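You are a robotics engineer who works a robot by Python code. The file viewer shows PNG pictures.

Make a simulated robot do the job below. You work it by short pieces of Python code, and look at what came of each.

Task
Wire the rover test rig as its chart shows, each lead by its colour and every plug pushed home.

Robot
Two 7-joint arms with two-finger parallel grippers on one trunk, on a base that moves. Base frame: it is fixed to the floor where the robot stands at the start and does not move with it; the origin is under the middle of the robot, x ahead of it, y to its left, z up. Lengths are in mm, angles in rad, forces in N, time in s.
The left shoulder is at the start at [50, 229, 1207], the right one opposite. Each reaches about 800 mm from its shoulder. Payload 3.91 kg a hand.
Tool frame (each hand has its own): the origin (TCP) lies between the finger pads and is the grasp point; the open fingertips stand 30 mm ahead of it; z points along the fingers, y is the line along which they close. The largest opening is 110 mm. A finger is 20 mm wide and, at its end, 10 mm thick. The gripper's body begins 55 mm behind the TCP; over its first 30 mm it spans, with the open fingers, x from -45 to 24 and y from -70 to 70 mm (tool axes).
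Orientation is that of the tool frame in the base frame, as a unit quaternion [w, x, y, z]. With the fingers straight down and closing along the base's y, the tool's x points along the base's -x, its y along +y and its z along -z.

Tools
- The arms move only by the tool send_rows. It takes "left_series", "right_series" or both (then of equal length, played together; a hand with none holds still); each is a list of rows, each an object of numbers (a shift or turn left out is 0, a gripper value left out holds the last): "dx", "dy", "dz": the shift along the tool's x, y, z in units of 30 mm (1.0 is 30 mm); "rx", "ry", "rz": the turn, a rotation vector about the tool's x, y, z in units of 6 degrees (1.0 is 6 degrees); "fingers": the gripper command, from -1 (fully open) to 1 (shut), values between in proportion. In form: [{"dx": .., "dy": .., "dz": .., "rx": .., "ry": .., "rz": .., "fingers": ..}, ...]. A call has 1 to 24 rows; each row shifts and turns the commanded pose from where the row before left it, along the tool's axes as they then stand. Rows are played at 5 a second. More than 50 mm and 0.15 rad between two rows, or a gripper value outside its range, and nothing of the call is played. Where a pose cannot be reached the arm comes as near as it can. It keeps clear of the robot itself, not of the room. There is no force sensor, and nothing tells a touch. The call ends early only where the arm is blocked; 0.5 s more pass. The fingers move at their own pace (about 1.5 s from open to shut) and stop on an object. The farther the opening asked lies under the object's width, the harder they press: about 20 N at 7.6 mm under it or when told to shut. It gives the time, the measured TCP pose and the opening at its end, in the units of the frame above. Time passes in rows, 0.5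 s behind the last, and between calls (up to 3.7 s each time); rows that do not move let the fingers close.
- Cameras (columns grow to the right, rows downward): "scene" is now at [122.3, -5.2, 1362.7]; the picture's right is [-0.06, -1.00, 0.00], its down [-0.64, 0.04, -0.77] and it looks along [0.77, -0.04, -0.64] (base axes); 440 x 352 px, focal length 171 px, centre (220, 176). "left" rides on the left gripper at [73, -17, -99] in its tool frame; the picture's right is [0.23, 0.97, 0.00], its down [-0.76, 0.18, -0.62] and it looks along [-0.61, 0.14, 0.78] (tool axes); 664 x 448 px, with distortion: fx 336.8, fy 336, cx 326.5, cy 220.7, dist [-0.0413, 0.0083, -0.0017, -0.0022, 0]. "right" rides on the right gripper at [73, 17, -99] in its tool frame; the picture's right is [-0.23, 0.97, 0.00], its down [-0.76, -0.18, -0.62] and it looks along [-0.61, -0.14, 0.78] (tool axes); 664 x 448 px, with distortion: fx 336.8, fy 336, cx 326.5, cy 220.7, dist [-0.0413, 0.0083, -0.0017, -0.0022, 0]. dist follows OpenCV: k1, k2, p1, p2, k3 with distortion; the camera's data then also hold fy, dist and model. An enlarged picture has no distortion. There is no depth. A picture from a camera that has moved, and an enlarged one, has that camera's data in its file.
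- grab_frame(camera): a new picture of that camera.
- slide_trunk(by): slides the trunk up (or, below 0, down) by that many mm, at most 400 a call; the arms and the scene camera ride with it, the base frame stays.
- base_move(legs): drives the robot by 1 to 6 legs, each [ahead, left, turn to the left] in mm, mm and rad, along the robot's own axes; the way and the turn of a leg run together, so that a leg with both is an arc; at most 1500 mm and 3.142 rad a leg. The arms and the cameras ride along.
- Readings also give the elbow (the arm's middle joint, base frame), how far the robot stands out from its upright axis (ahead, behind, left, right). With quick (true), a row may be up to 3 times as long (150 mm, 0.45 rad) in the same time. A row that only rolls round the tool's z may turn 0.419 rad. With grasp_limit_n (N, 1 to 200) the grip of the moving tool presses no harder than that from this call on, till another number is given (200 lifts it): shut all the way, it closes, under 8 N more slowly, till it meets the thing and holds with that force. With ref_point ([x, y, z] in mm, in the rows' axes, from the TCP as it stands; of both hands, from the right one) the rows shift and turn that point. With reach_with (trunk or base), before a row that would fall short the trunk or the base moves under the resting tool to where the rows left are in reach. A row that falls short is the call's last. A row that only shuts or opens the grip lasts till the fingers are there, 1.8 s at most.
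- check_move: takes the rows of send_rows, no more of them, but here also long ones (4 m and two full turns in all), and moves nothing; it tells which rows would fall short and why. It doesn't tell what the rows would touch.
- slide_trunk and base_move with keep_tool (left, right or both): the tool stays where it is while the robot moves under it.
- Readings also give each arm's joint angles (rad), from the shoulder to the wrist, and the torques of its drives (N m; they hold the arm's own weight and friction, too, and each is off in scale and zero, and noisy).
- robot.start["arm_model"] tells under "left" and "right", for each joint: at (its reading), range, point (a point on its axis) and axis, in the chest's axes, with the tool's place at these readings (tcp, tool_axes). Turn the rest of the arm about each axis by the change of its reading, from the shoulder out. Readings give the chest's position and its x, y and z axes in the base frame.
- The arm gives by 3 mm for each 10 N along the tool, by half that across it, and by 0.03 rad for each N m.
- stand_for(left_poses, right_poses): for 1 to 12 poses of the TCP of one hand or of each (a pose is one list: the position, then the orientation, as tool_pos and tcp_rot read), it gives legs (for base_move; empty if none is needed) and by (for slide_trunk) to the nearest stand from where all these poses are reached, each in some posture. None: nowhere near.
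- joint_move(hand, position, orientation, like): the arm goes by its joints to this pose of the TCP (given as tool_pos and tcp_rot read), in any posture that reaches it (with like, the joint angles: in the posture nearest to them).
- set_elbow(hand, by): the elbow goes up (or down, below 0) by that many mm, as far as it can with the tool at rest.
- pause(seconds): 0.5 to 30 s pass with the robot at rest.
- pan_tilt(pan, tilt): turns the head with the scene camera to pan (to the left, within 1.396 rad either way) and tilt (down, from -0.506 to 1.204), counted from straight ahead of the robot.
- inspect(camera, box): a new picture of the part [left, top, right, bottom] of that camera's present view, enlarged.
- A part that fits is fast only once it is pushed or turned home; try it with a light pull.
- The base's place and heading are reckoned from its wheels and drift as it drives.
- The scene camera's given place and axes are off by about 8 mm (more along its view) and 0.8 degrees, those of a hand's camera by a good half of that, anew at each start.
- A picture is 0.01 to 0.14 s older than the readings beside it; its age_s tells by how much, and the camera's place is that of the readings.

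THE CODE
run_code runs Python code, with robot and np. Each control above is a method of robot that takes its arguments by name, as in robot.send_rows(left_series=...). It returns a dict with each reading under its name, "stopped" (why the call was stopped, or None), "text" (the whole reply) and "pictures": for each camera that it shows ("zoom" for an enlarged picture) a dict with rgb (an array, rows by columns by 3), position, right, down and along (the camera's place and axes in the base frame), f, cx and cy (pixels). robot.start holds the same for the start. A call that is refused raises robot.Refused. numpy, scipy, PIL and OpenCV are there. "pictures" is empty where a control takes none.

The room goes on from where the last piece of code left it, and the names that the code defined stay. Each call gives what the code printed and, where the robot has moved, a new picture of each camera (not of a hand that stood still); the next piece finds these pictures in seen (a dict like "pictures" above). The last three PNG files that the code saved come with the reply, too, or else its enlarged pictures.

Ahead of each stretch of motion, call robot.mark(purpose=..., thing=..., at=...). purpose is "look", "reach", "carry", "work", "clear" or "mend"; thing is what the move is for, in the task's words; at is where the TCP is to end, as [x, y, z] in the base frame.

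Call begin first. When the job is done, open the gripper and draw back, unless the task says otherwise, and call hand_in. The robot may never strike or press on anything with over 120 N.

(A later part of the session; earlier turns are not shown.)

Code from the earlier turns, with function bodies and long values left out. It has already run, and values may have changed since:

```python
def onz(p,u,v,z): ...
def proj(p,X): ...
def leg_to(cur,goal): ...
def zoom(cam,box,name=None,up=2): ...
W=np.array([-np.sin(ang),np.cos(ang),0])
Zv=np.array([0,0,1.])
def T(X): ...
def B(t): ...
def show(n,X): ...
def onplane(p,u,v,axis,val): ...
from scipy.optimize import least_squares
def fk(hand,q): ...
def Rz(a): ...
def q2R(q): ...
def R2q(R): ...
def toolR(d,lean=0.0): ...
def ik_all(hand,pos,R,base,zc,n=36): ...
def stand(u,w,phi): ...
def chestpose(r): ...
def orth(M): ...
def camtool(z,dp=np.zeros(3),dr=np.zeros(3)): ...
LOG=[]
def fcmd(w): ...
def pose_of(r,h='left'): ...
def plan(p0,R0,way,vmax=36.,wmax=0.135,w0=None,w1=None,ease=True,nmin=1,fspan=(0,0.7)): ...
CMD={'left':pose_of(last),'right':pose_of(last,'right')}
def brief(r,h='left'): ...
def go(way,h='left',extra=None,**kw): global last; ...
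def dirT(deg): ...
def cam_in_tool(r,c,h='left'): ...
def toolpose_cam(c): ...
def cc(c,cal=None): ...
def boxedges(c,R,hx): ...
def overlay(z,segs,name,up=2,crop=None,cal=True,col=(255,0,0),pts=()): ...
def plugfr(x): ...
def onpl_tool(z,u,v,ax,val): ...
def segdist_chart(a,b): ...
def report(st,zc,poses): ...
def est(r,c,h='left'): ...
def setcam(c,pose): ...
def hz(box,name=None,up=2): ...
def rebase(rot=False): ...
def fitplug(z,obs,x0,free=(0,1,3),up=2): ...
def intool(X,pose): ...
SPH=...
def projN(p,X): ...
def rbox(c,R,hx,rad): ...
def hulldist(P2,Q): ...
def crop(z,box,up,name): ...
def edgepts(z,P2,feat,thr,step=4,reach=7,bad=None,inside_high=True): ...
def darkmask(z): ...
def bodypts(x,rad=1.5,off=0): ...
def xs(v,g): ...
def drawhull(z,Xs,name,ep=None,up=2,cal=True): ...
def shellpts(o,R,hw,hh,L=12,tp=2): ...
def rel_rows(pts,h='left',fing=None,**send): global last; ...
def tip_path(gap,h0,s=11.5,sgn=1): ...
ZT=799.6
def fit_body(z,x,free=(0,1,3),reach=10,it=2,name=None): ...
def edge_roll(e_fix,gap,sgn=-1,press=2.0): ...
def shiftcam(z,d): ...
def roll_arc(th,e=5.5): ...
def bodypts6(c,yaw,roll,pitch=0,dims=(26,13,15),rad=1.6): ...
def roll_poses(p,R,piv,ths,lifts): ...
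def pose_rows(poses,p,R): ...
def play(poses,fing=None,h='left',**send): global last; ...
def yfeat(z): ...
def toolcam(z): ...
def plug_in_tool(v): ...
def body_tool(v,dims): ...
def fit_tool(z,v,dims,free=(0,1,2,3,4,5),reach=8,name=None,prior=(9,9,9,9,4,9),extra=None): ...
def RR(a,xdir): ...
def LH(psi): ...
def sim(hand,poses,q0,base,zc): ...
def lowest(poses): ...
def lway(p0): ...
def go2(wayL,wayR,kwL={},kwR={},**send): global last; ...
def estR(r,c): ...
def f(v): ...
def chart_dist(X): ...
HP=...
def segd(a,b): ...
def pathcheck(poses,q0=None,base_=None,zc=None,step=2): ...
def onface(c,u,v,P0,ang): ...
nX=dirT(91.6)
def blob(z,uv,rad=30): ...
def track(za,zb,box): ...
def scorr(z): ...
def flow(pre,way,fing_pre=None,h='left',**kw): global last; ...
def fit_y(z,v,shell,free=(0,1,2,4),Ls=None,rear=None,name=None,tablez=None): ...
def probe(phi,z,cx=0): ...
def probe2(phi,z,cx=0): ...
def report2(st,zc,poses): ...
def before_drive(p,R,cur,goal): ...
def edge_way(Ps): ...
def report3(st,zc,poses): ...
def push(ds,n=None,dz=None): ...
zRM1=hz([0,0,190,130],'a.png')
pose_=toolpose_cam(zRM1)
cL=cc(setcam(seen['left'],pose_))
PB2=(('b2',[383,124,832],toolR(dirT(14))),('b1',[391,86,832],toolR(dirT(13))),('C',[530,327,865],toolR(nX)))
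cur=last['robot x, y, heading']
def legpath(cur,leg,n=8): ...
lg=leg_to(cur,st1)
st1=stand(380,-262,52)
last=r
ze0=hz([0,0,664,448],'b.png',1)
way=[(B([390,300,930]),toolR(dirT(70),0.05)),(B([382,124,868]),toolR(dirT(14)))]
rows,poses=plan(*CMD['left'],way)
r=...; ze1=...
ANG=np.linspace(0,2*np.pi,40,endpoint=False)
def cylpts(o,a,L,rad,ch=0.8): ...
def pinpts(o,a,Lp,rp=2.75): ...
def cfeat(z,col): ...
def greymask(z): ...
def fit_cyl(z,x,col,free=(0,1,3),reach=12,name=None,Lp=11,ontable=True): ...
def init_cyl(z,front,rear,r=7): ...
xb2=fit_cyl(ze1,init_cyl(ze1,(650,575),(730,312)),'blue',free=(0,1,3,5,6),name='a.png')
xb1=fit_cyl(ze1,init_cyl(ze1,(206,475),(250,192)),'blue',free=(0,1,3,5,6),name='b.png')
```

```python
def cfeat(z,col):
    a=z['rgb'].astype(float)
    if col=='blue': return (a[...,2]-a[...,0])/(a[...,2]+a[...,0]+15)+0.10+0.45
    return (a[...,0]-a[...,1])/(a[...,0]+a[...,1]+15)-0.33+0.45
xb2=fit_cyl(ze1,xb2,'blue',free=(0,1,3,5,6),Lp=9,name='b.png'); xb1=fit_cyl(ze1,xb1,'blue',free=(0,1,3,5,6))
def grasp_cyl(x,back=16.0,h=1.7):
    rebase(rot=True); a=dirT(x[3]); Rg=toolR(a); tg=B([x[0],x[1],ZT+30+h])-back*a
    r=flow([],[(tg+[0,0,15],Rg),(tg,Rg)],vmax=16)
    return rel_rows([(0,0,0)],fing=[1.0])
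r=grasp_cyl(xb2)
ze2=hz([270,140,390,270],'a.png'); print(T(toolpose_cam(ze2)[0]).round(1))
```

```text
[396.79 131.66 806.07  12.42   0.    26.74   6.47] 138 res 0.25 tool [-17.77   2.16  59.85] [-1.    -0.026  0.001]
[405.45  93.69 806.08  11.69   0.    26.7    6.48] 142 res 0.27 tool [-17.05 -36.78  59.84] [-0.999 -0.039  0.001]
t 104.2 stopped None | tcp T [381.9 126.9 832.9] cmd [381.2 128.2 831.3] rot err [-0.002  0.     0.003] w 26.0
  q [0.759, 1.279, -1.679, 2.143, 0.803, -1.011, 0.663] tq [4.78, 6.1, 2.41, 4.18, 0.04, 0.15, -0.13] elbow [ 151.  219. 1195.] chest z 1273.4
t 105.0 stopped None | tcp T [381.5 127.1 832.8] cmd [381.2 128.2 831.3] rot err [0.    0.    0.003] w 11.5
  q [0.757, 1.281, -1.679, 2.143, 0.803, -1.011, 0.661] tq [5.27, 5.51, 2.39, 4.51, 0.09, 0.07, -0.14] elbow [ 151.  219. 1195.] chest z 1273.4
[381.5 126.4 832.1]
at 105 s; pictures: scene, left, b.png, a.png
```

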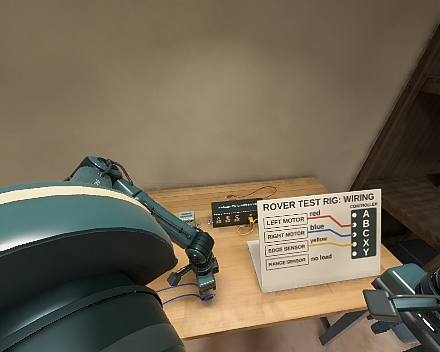

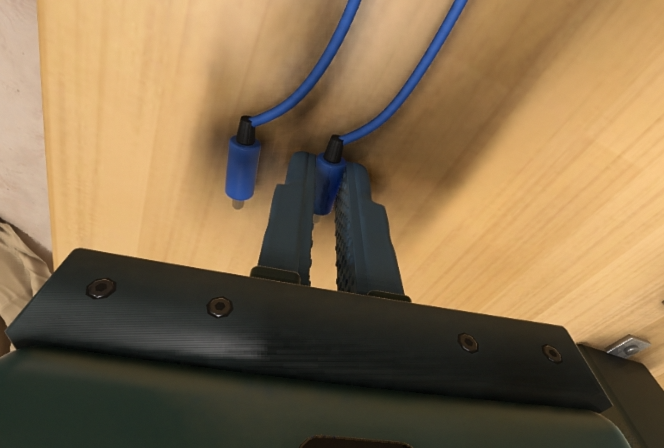

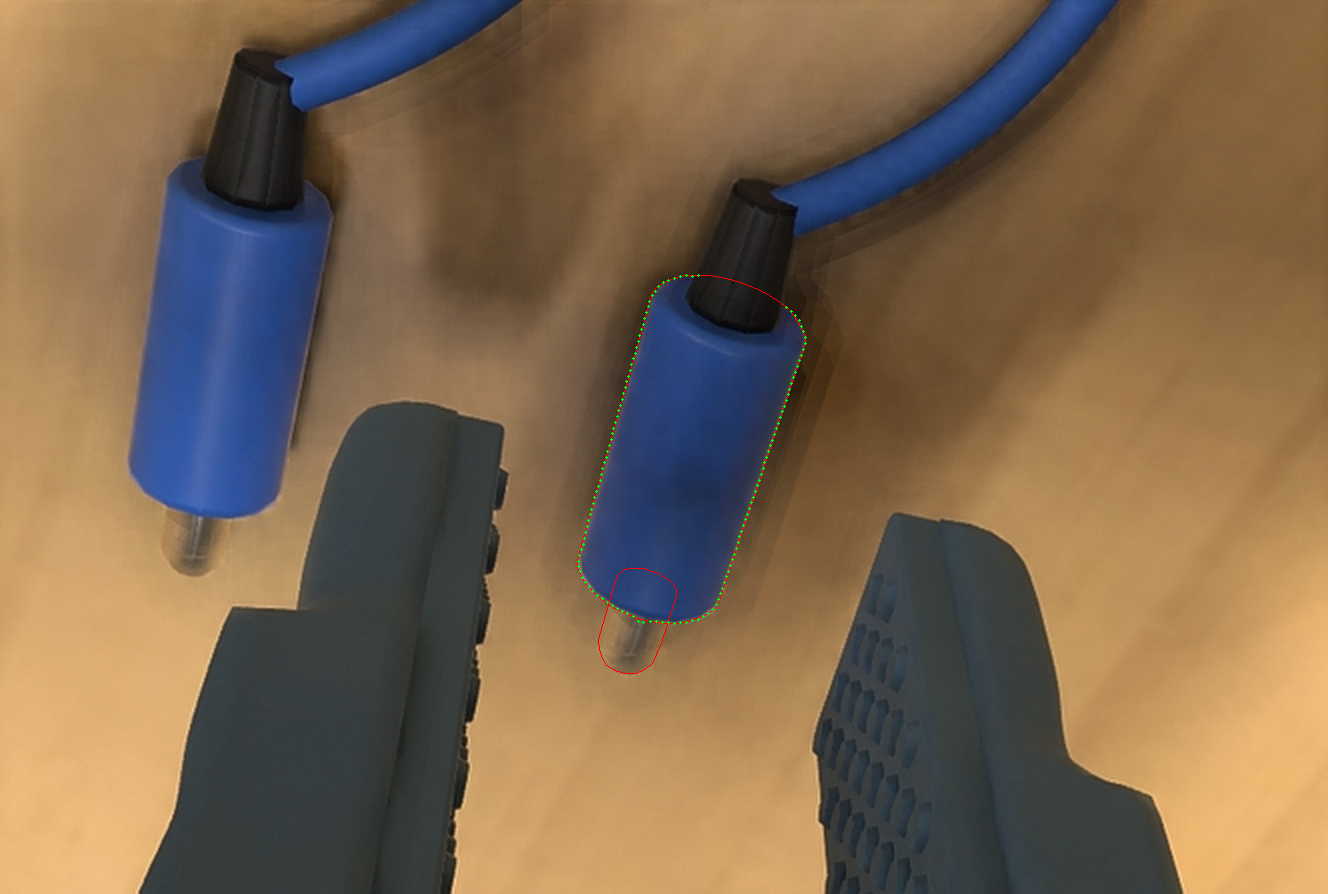

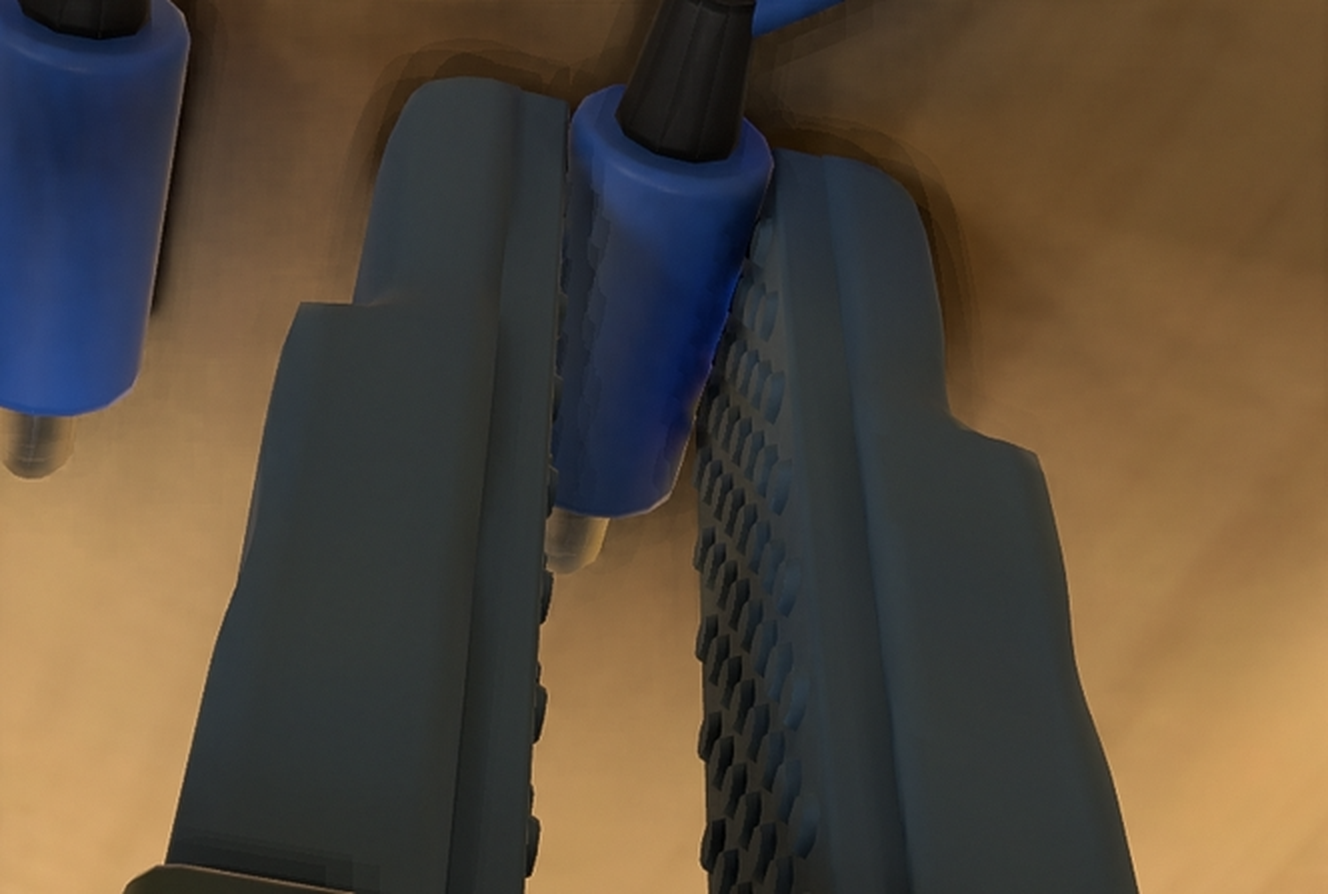

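```python
def fit_cyl_tool(z,v,col,free=(0,1,2),name=None,reach=8,Lp=9.0,tip=None):
    v=np.array(v,float); free=list(free); c=toolcam(z)
    for k in range(3):
        o,R=plug_in_tool(v)
        ep=edgepts(z,projN(c,cylpts(o,R[:,0],26.7,6.48)),cfeat(z,col),0.45+(0.3 if col=='blue' else 0),bad=None,reach=reach if k==0 else 5,step=3)
        ep2=edgepts(z,projN(c,cylpts(o,R[:,0],26.7,6.48)),cfeat(z,col),0.45,bad=greymask(z),reach=reach if k==0 else 5,step=3)
        ep=ep2
        def f(u):
            y=v.copy(); y[free]=u; o,R=plug_in_tool(y); out=[hulldist(projN(c,cylpts(o,R[:,0],26.7,6.48)),ep)]
            if tip is not None: out.append(3*hulldist(projN(c,pinpts(o,R[:,0],Lp)),np.array(tip)/2))
            return np.concatenate(out)
        r_=least_squares(f,v[free],loss='soft_l1'); v[free]=r_.x
    o,R=plug_in_tool(v); print('in tool',v.round(2),len(ep),'res %.2f'%np.abs(r_.fun).mean(),'tip',(o+R[:,0]*Lp).round(2))
    if name: drawhull(c,[cylpts(o,R[:,0],26.7,6.48),pinpts(o,R[:,0],Lp)],name,ep,cal=False)
    return v
vb=fit_cyl_tool(ze2,[-15.7,0,26.2,0,0,0],'blue',name='a.png',tip=[(565,573),(600,548)]); fit_cyl_tool(ze2,vb,'blue',free=(0,1,2,4),tip=[(565,573),(600,548)])
rebase(rot=True); p0,R0=CMD['left']
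RI=toolR(nX); Cs=B([529.5,358.5,839.5]); pre=Cs-(15.7+9+10)*nX+[0,0,26.2+5]
way=[(p0+[0,0,40]+10*W,toolR(dirT(22))),(B([455,255,890]),toolR(dirT(65))),(B([495,315,888]),toolR(dirT(88))),(pre,RI)]
rows,poses=plan(p0,R0,way); pathcheck(poses,step=2)
zs4=zoom('scene',[205,195,275,251],'b.png',2)
```

```text
in tool [-15.03  -0.14  26.     0.     0.     0.  ] 46 res 0.69 tip [-24.03  -0.14  26.  ]
in tool [-14.95  -0.16  25.9    0.     0.19   0.  ] 46 res 0.69 tip [-23.95  -0.16  25.93]
0 [381. 130. 852.] hand 129 low 23 wrist 195 fore 195 upper 417 elb [ 145.  219. 1206.] [ 0.8  1.3 -1.7  2.2  0.8 -1.   0.7]
2 [389. 155. 880.] hand 103 low 50 wrist 185 fore 185 upper 425 elb [ 137.  218. 1221.] [ 0.8  1.4 -1.6  2.2  1.  -1.1  0.9]
4 [417. 200. 887.] hand 65 low 58 wrist 146 fore 146 upper 415 elb [ 151.  224. 1216.] [ 0.9  1.3 -1.5  2.1  1.1 -1.1  1. ]
6 [450. 248. 890.] hand 53 low 60 wrist 109 fore 109 upper 396 elb [ 177.  232. 1205.] [ 0.9  1.2 -1.5  1.9  1.2 -1.2  1.1]
8 [473. 293. 889.] hand 53 low 60 wrist 101 fore 101 upper 375 elb [ 201.  237. 1196.] [ 1.   1.2 -1.4  1.6  1.3 -1.2  1.2]
10 [513. 320. 881.] hand 20 low 51 wrist 92 fore 92 upper 332 elb [ 244.  240. 1179.] [ 1.   1.  -1.4  1.4  1.3 -1.2  1.3]
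11 [530. 324. 871.] hand 25 low 41 wrist 89 fore 89 upper 311 elb [ 264.  238. 1170.] [ 1.   0.9 -1.4  1.3  1.3 -1.2  1.4]
at 105 s; pictures: a.png, b.png
```

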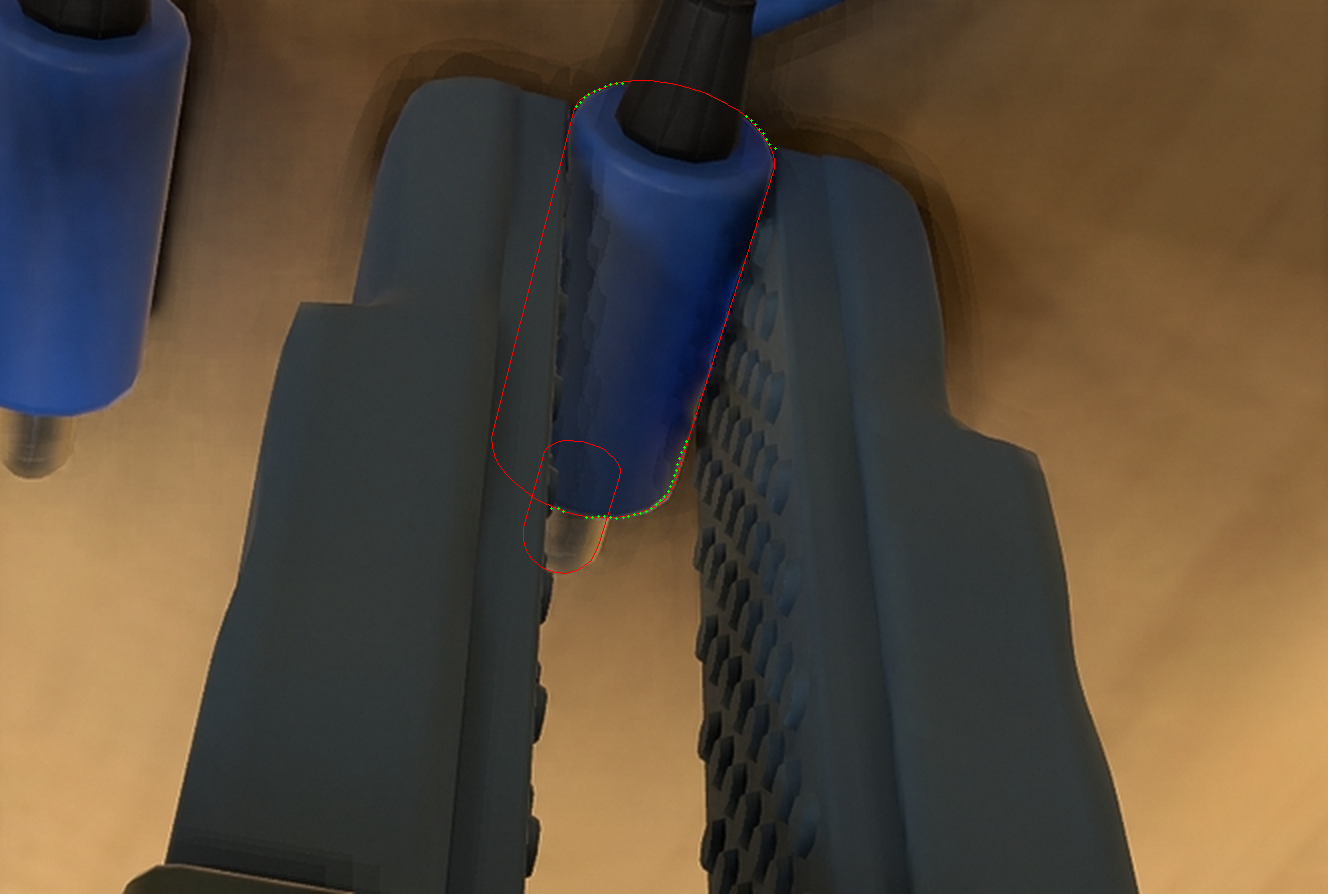

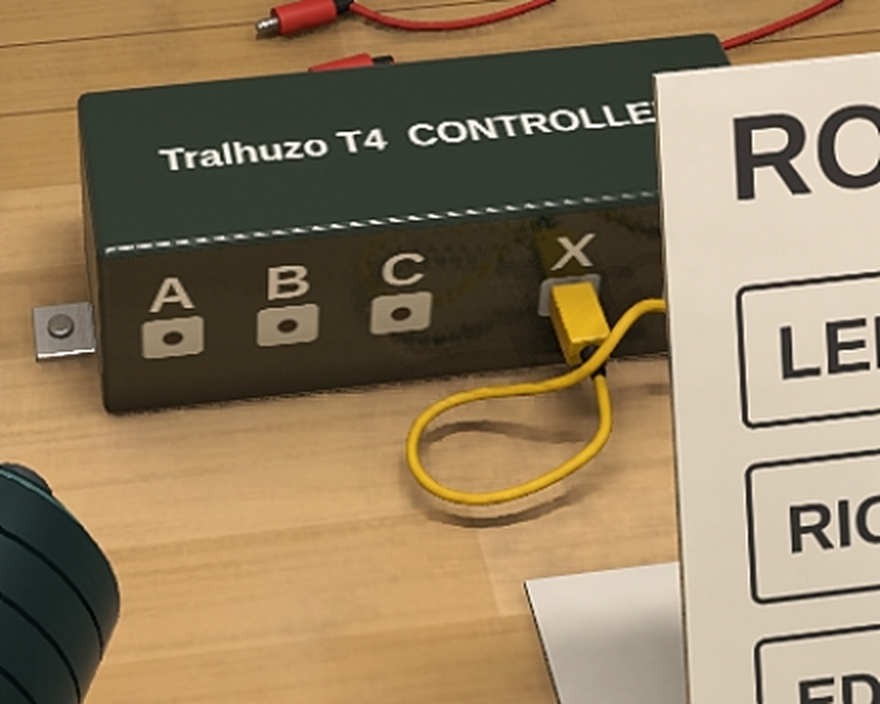

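```python
print(way); print(T(p0)); print(CMD['left'])
print(last['text'])
```

```text
[(array([ 775.00015752, -298.82371342,  872.11161478]), array([[-0.99756405, -0.06975647,  0.        ],
       [-0.06975647,  0.99756405,  0.        ],
       [ 0.        ,  0.        , -1.        ]])), (array([ 881.53004848, -208.68332079,  890.        ]), array([[-0.68199836, -0.7313537 ,  0.        ],
       [-0.7313537 ,  0.68199836,  0.        ],
       [ 0.        ,  0.        , -1.        ]])), (array([ 938.11332879, -163.98060958,  888.        ]), array([[-0.34202014, -0.93969262,  0.        ],
       [-0.93969262,  0.34202014,  0.        ],
       [ 0.        ,  0.        , -1.        ]])), (array([ 974.56976931, -166.55893235,  870.7       ]), array([[-0.28234146, -0.95931397,  0.        ],
       [-0.95931397,  0.28234146,  0.        ],
       [ 0.        ,  0.        , -1.        ]]))]
[381.53896622 126.35184548 832.11161478]
(array([ 771.90998757, -308.33427859,  832.11161478]), array([[-9.95599304e-01,  9.37068559e-02, -1.02536260e-03],
       [ 9.37075142e-02,  9.95599581e-01, -6.13917781e-04],
       [ 9.63322274e-04, -7.07300296e-04, -9.99999286e-01]]))
time: 105.0
left_tool_pos: [772.1, -307.6, 832.8]
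left_tcp_rot: [0.0, 0.047, 0.999, 0.0]
left_gripper_width: 11.5
left_joint angles: [0.757, 1.281, -1.679, 2.143, 0.803, -1.011, 0.661]
left_joint torques: [5.27, 5.51, 2.39, 4.51, 0.09, 0.07, -0.14]
left_elbow: [581.4, -148.8, 1195.3]
right_tool_pos: [982.4, -608.5, 1085.6]
right_tcp_rot: [0.001, 0.117, 0.993, 0.002]
right_gripper_width: 24.0
right_joint angles: [1.45, 0.452, -1.443, 2.089, -1.632, 1.688, -0.929]
right_joint torques: [9.27, -0.21, 3.99, -0.19, 0.04, -0.04, -0.13]
right_elbow: [1082.4, -889.0, 1240.9]
left joints allow a turn about the tool's z of: [3.84, -2.443]
trunk travel left (down, up): [-494.0, 9.0]
robot x, y, heading: [646.9, -679.9, 0.348]
stands out: [395.0, 295.0, 584.0, 404.0]
chest position: [647.4, -679.7, 1273.4]
chest axes: [[0.939, 0.3439, 0.0], [-0.3439, 0.939, 0.0], [0.0, 0.0, 1.0]]
head pan, tilt: [0.799, 0.599]
at 105 s; pictures: none, as the robot has not moved
```

```python
robot.mark(purpose='carry',thing='blue plug to controller socket C',at=[float(v) for v in way[-1][0]])
print([T(p).round(1) for p,_ in way], vb)
r=flow([(p0+[0,0,8],R0)],way)
zg1=hz([250,130,400,280],'a.png')
```

```text
[array([381.5, 136.4, 872.1]), array([455., 255., 890.]), array([495., 315., 888.]), array([530.5, 323.8, 870.7])] [-15.03280409  -0.13946482  26.00445064   0.           0.
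   0.        ]
t 108.1 stopped None | tcp T [530.9 324.9 872. ] cmd [530.5 323.8 870.7] rot err [ 0.001  0.006 -0.008] w 11.5
  q [1.007, 0.929, -1.388, 1.33, 1.304, -1.232, 1.346] tq [11.22, 4.2, 4.38, 2.55, 0.01, 0.23, -0.09] elbow [ 265.  236. 1167.] chest z 1272.8
at 108 s; pictures: scene, left, a.png
```

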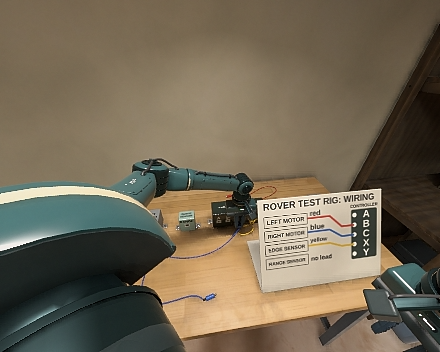

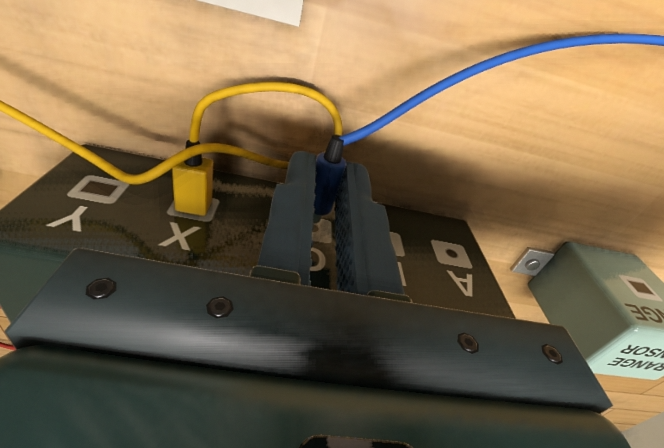

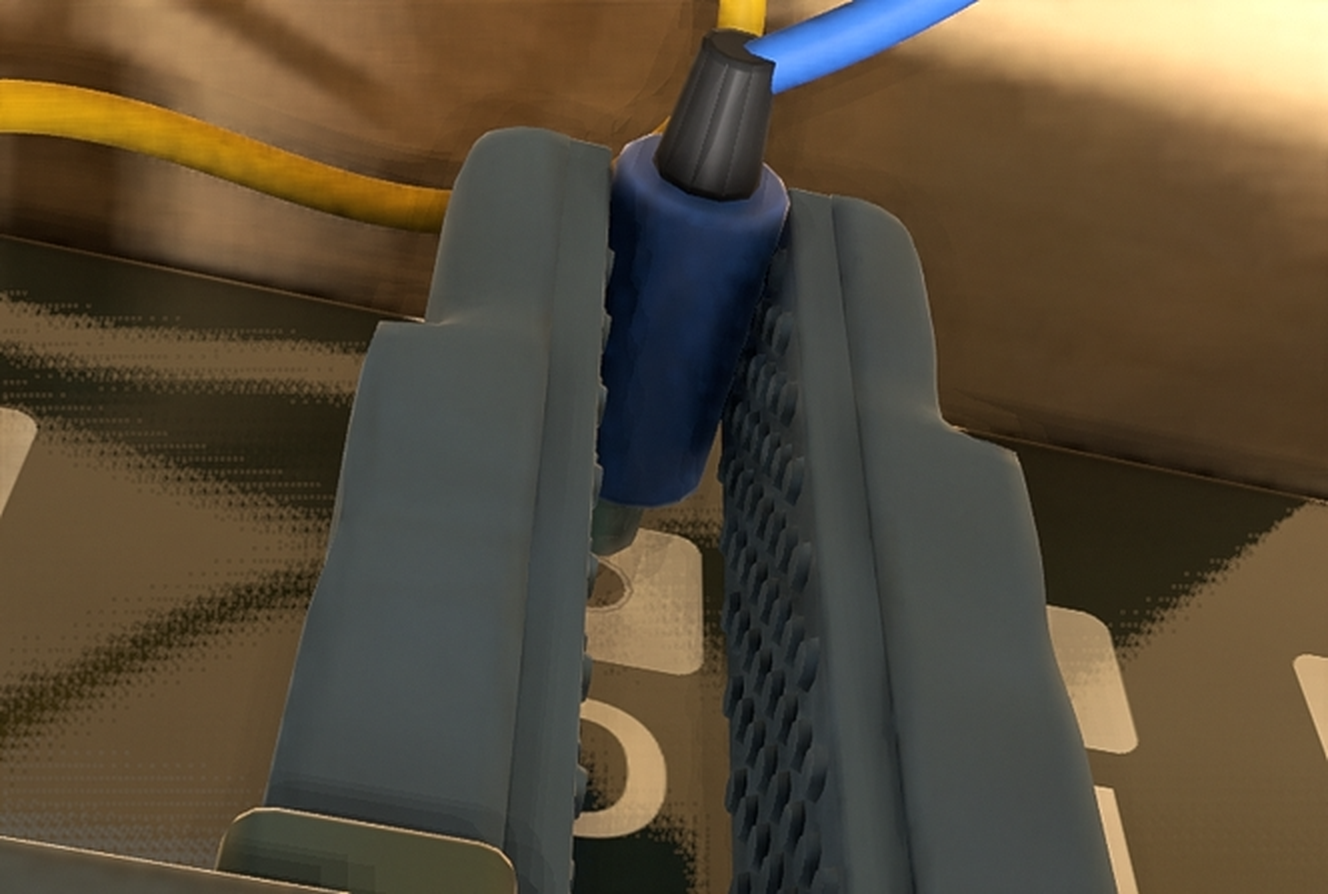

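```python
vb_=fit_cyl_tool(zg1,vb,'blue',name='b.png')
zg2=hz([295,195,355,260],'a.png')
zg3=hz([415,220,495,305],'c.png')
poseg=toolpose_cam(zg1); print(T(poseg[0]).round(2))
for nm,S_ in dict(A=B([451,357,839.4]),B=B([489.8,357.5,839.4]),C=B([530.1,358.3,839.4])).items():
    print(nm,intool(S_,poseg).round(2),[(proj(cc(z_),S_)*2).round() for z_ in (zg1,zg2,zg3)])
print(zg2['rgb'].shape,zg3['rgb'].shape)
```

```text
in tool [-15.52   0.    26.57   0.     0.     0.  ] 33 res 0.58 tip [-24.52   0.    26.57]
[531.36 325.23 872.51]
A [-33.55  79.48  33.48] [array([1407.,  735.]), array([2386.,  804.]), array([603., 347.])]
B [-33.19  40.68  33.3 ] [array([1018.,  659.]), array([1484.,  629.]), array([-75., 214.])]
C [-33.09   0.37  33.11] [array([585., 577.]), array([482., 439.]), array([-830.,   72.])]
(447, 664, 3) (447, 664, 3)
at 108 s; pictures: b.png, a.png, c.png
```

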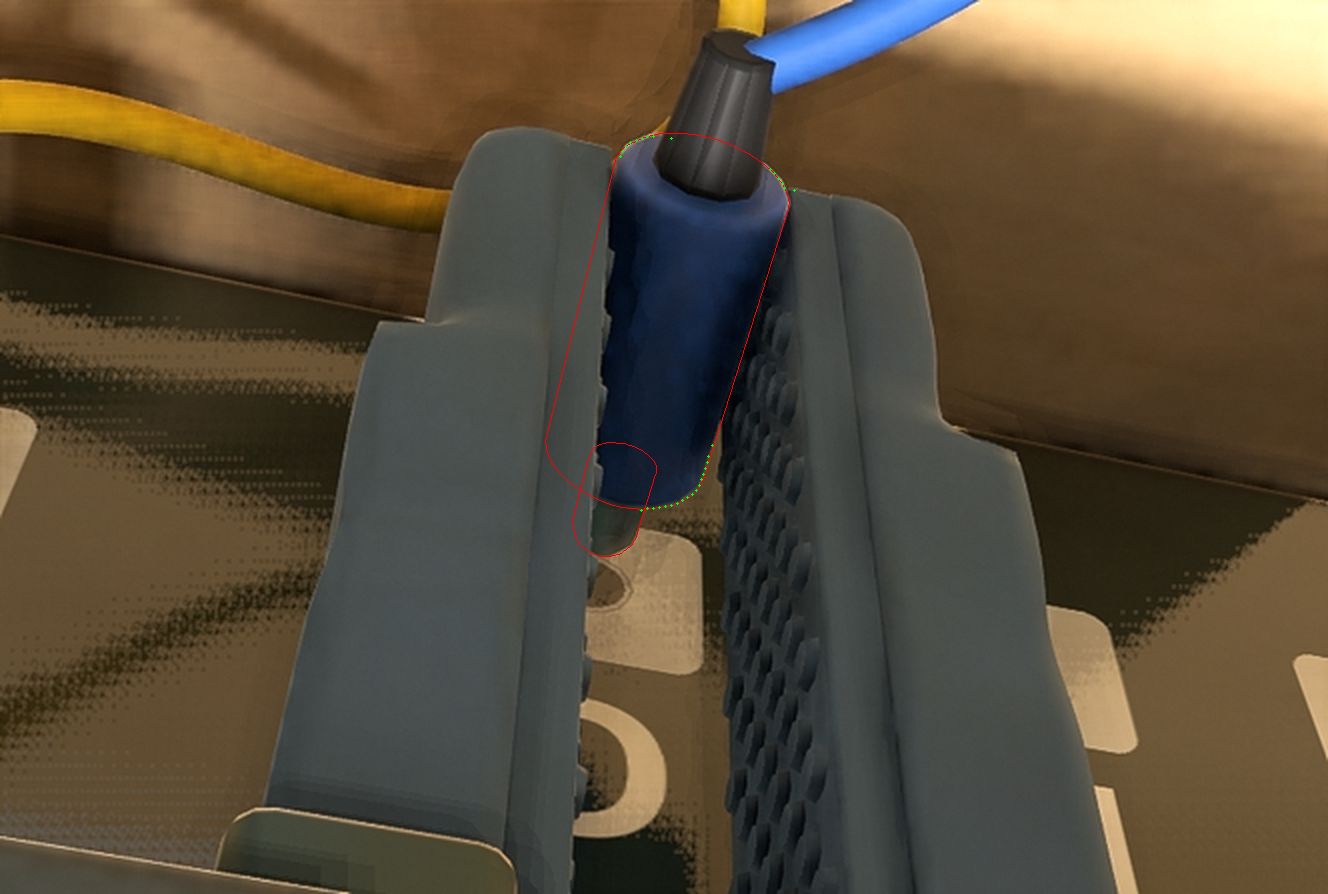

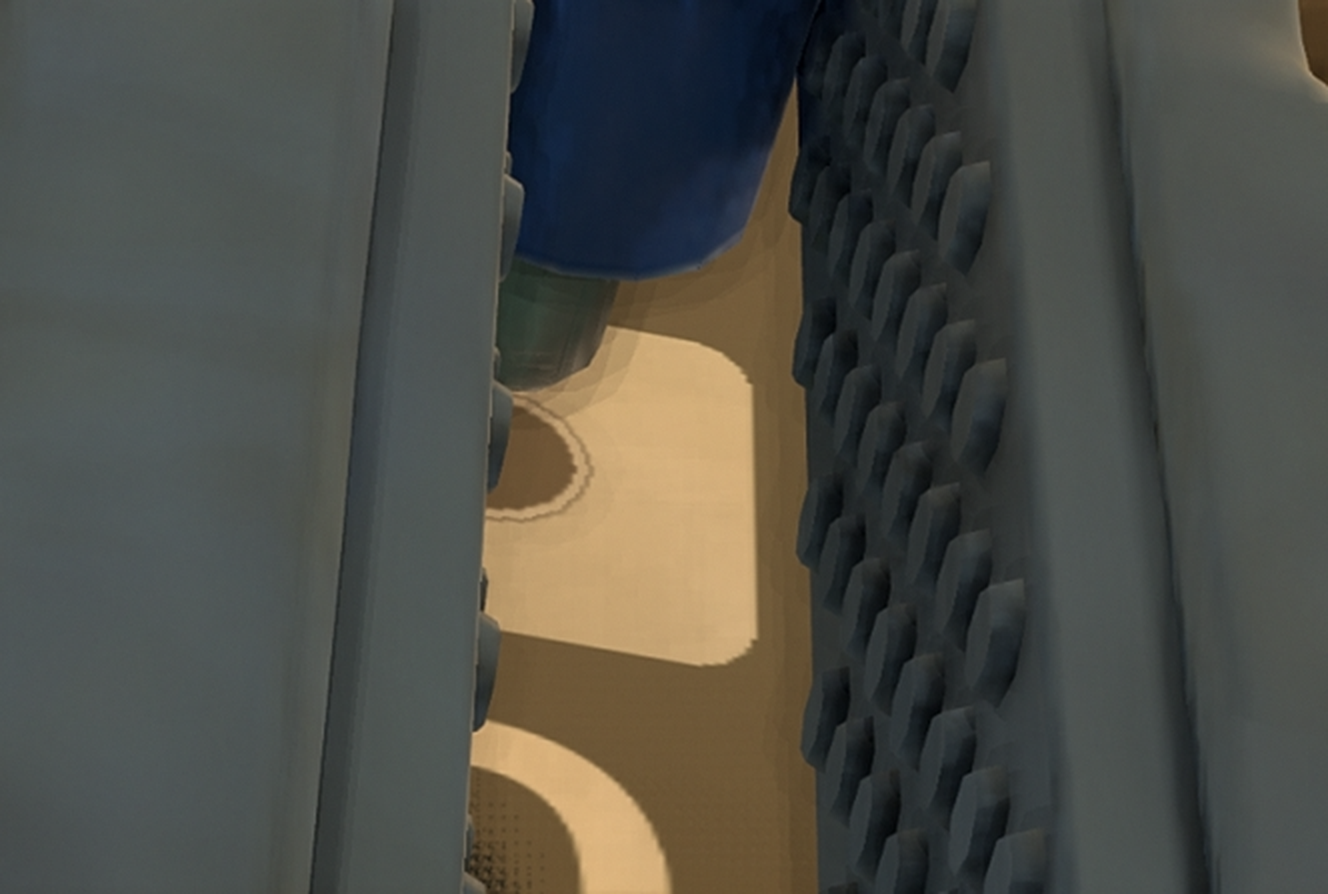

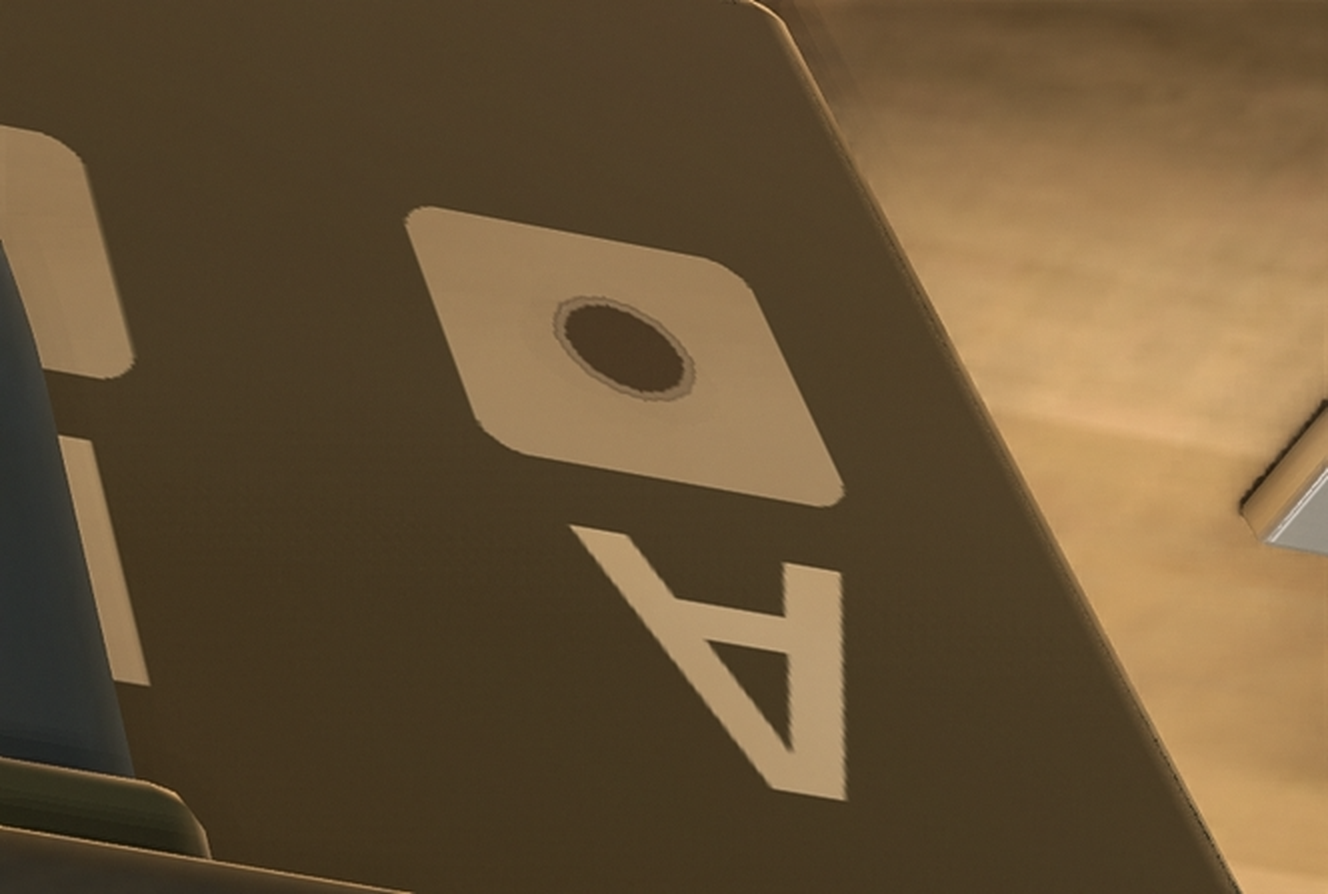

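```python
hC=onz(cc(zg2),504/2,457.5/2,839.4); hA=onz(cc(zg3),624/2,348.5/2,839.4)
print(T(hC).round(2),T(hA).round(2),np.linalg.norm(hC-hA), intool(hC,poseg).round(2))
# bezel A corners (edge lines) on the face
for uv in [(565,232),(680,482),(442,335),(797,380)]:
    print(T(onface(cc(zg3),uv[0]/2,uv[1]/2,hA,1.6)).round(2))
for uv in [(660,333),(600,648),(754,500),(594,468),(505,394),(505,521)]:
    print(T(onface(cc(zg2),uv[0]/2,uv[1]/2,hC,1.6)).round(2))
print(pose_of(last,'left')[0]-CMD['left'][0], poseg[0]-CMD['left'][0])
```

```text
[529.07 358.98 839.4 ] [449.84 356.83 839.4 ] 79.25456969001048 [-33.79   1.38  33.11]
[450.52 356.85 830.24]
[449.83 356.83 849.27]
[460.88 357.14 841.02]
[439.61 356.54 839.4 ]
[523.01 358.81 829.95]
[525.17 358.87 849.2 ]
[519.25 358.7  839.22]
[525.56 358.88 839.05]
[529.15 358.98 835.58]
[528.91 358.97 843.08]
[0.73023069 0.85893235 1.3       ] [1.28541126 1.07404612 1.81079315]
at 108 s; pictures: none, as the robot has not moved
```

```python
tipb=np.array([-24.2,-0.1,26.2])
pc,Rc=CMD['left']; dl=poseg[1]@(intool(hC,poseg)-tipb)
robot.mark(purpose='work',thing='blue plug into controller socket C',at=[float(v) for v in pc+dl+9*nX])
r=play([(pc+dl*[0.3,0.3,0.7]-0*nX,Rc),(pc+dl-1.5*nX,Rc)])
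zg4=hz([295,195,355,260],'a.png')
pose4=toolpose_cam(zg4); print(T(pose4[0]).round(2),intool(hC,pose4).round(2),(proj(cc(zg4),hC)*2).round())
```

```text
t 108.9 stopped None | tcp T [528.2 332.9 864.2] cmd [528.8 331.9 863.8] rot err [ 0.     0.003 -0.008] w 11.5
  q [0.997, 0.918, -1.384, 1.283, 1.311, -1.216, 1.307] tq [11.89, 4.32, 4.03, 2.24, -0.04, 0.06, -0.04] elbow [ 268.  235. 1166.] chest z 1272.7
[528.44 333.25 864.73] [-25.7   -1.26  25.33] [472. 414.]
at 109 s; pictures: scene, left, a.png
```

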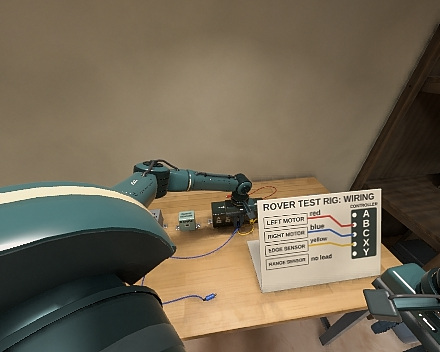

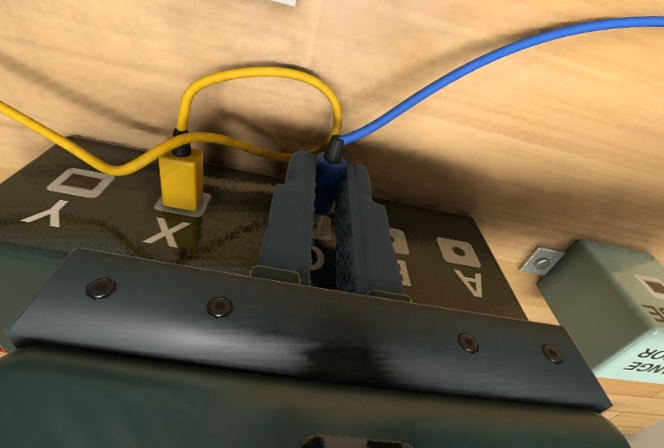

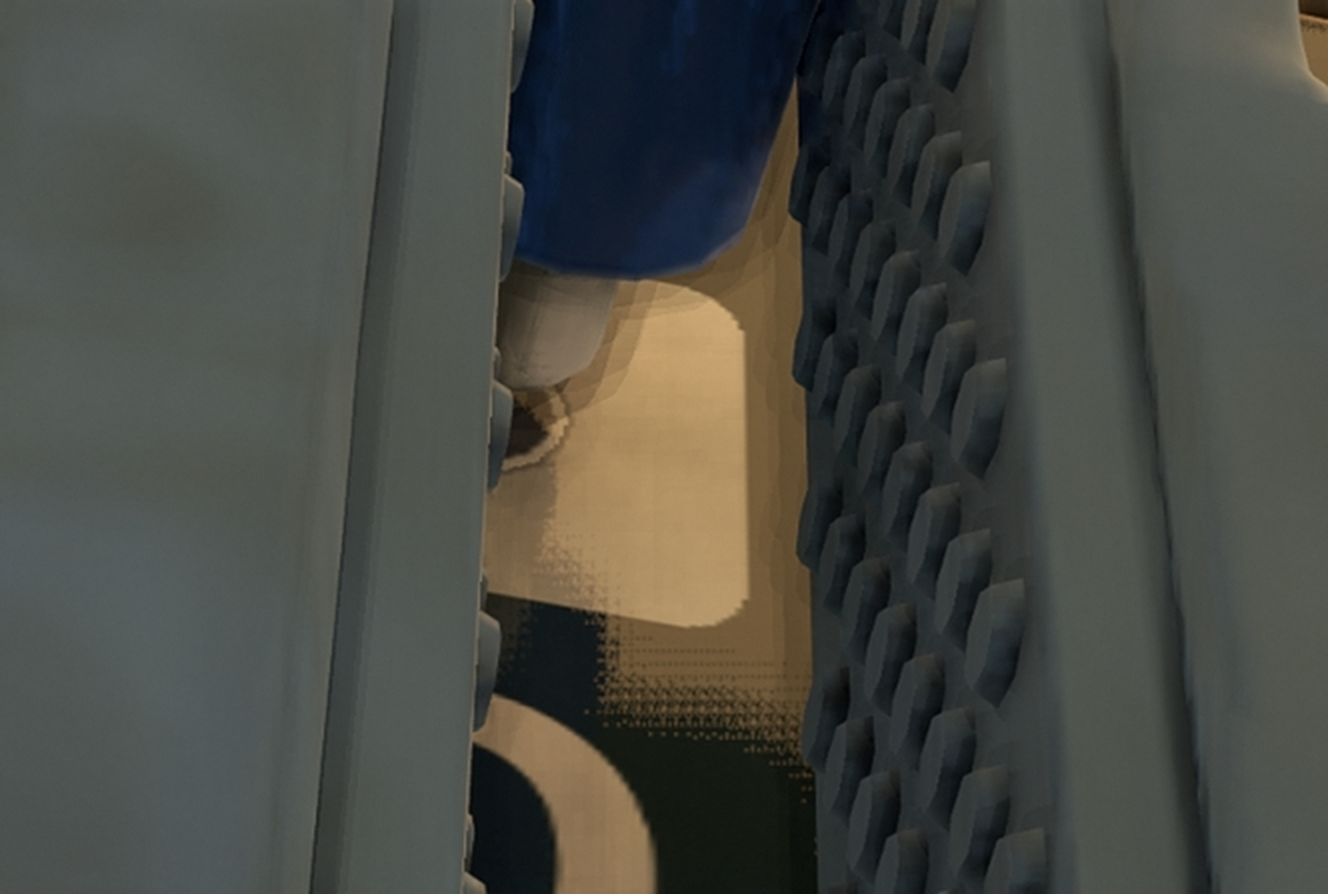

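```python
h4=onpl_tool(zg4,475/2,405/2,0,-25.8); print(h4.round(2))
pc,Rc=CMD['left']; cor=Rc@np.array([0,h4[1]-tipb[1],h4[2]-tipb[2]])
r=play([(pc+cor,Rc),(pc+cor+2.5*nX,Rc),(pc+cor+6*nX,Rc)])
zg5=hz([295,195,355,260],'a.png')
pose5=toolpose_cam(zg5); print(T(pose5[0]).round(2),intool(hC,pose5).round(2),(proj(cc(zg5),hC)*2).round())
```

```text
[-25.8   -1.16  25.98]
t 109.7 stopped None | tcp T [530.2 337.4 865.4] cmd [529.7 337.9 864. ] rot err [ 0.     0.01  -0.009] w 11.5
  q [1.002, 0.906, -1.381, 1.253, 1.318, -1.223, 1.286] tq [12.93, 4.99, 4.96, 1.26, -0.45, 0.52, -0.19] elbow [ 272.  239. 1164.] chest z 1272.8
[530.04 337.18 865.38] [-21.88   0.31  25.93] [539. 330.]
at 110 s; pictures: scene, left, a.png
```

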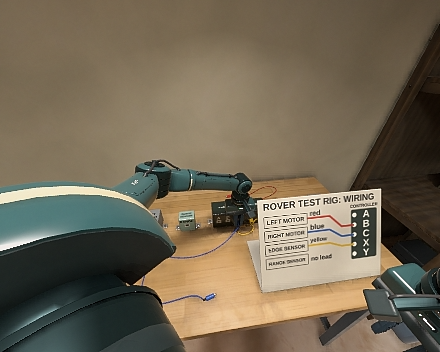

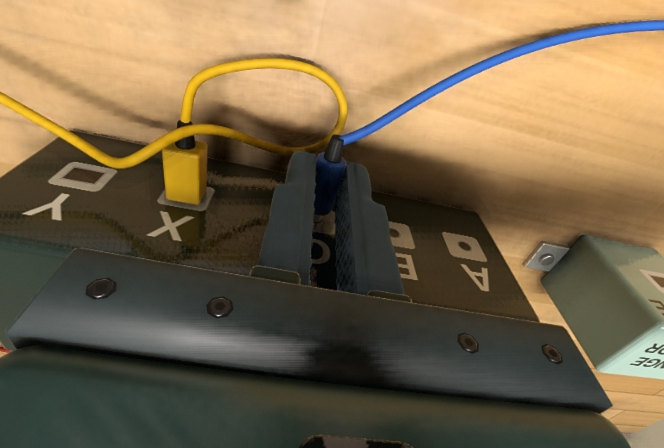

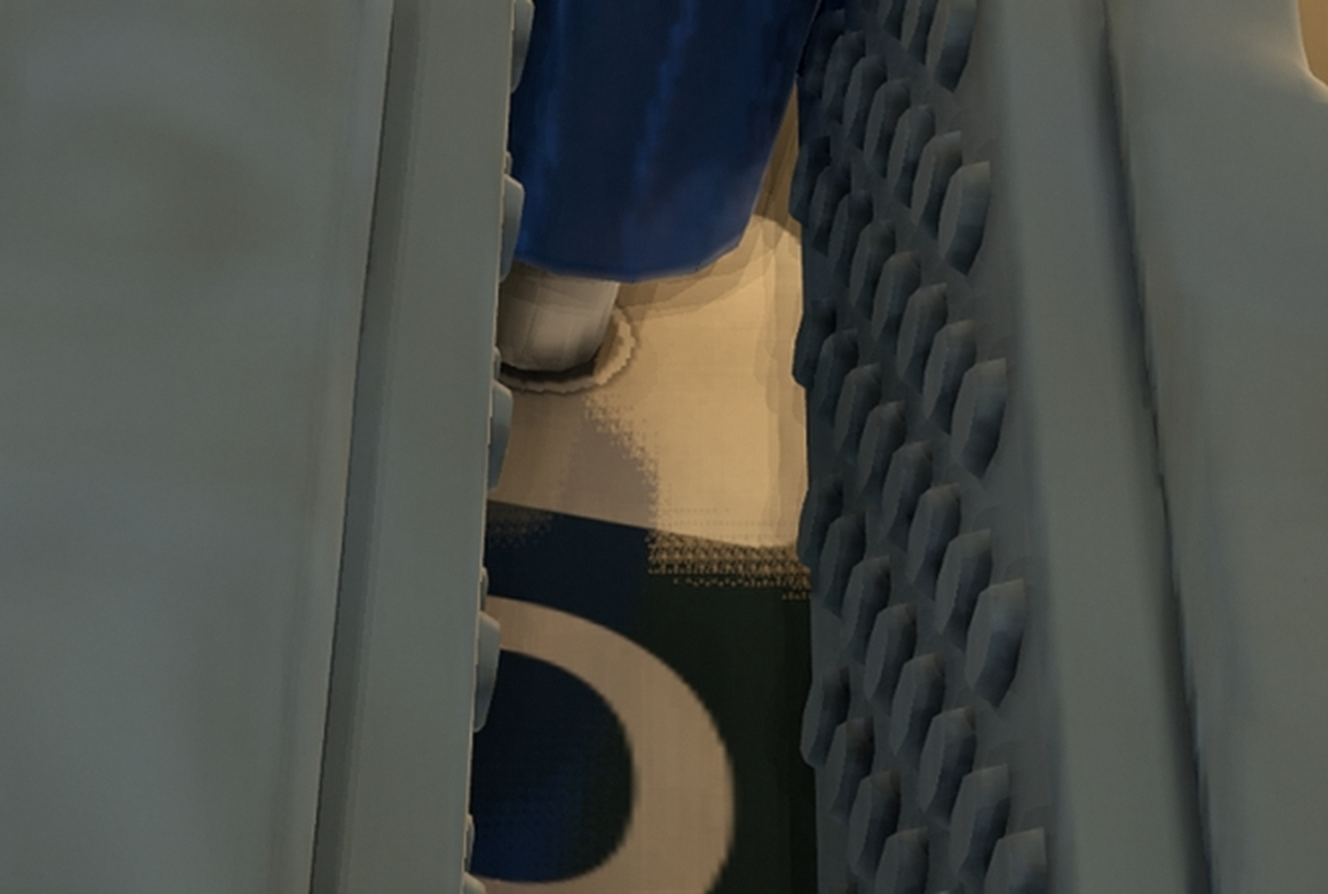

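```python
r=push([3,6,9,11.5,13.5])
zg6=hz([295,195,355,260],'a.png')
pose6=toolpose_cam(zg6); print(T(pose6[0]).round(2),intool(hC,pose6).round(2),(proj(cc(zg6),hC)*2).round())
```

```text
t 111.0 stopped None | tcp T [530.9 344.8 865.5] cmd [529.3 351.4 864. ] rot err [-0.012  0.013 -0.005] w 11.5
  q [1.007, 0.887, -1.372, 1.194, 1.342, -1.232, 1.237] tq [14.85, 7.2, 5.48, -1.56, -2.13, 2.01, -0.23] elbow [ 279.  236. 1164.] chest z 1272.3
[531.31 344.33 865.46] [-15.1    1.66  25.85] [620. 189.]
at 111 s; pictures: scene, left, a.png
```

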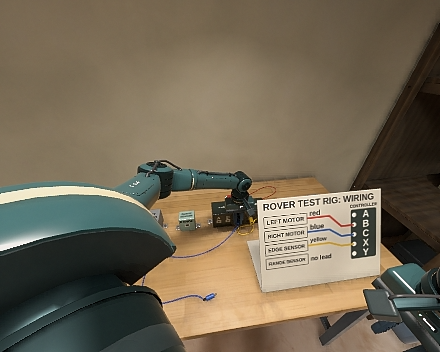

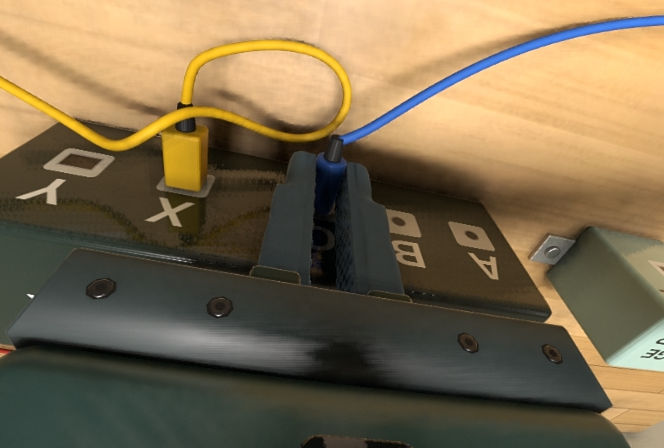

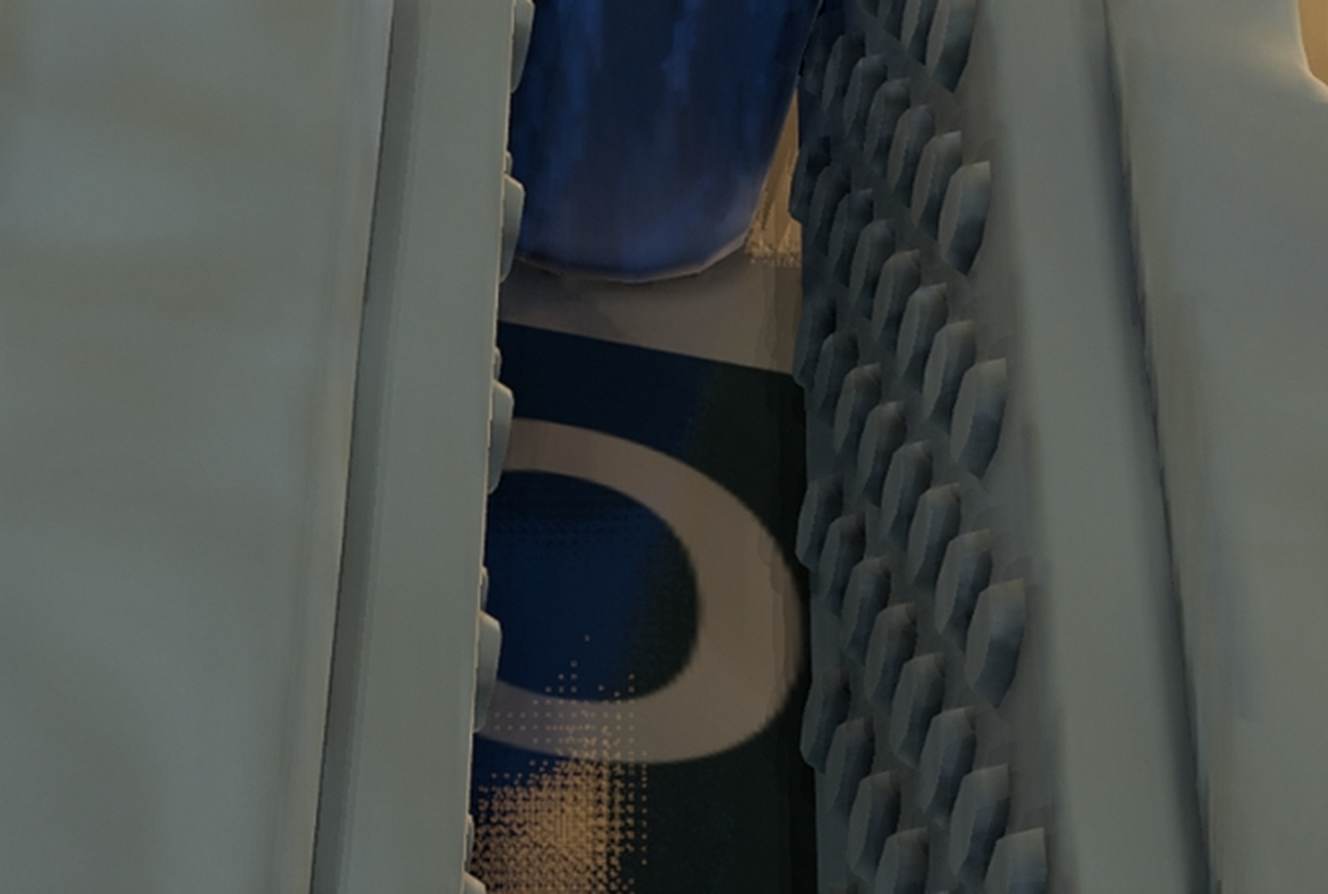

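```python
r=push([3])
zg7=hz([295,195,355,260],'a.png')
print('pressed',track(zg6,zg7,[260,150,395,390]),track(zg6,zg7,[265,60,380,150]))
r=push([-5,-10,-14])
zg8=hz([295,195,355,260],'b.png')
print('pulled',track(zg7,zg8,[260,150,395,390]),track(zg7,zg8,[265,60,380,150]))
```

```text
t 111.4 stopped None | tcp T [531.  345.1 865.5] cmd [529.2 354.4 864. ] rot err [-0.018  0.017 -0.008] w 11.5
  q [1.007, 0.885, -1.37, 1.187, 1.347, -1.236, 1.227] tq [15.71, 8.83, 6.12, -2.78, -2.89, 2.41, -0.29] elbow [ 276.  236. 1165.] chest z 1272.3
pressed (1, -1, 0.99) (1, 0, 0.97)
t 112.1 stopped None | tcp T [530.2 343.8 864.5] cmd [529.6 340.4 864. ] rot err [ 0.007  0.    -0.005] w 11.5
  q [1.0, 0.904, -1.372, 1.239, 1.311, -1.218, 1.276] tq [9.66, 3.35, 2.9, 3.86, 0.81, -0.3, -0.04] elbow [ 271.  236. 1165.] chest z 1272.6
pulled (-5, 7, 0.93) (0, 0, 0.88)
at 112 s; pictures: scene, a.png, b.png
```

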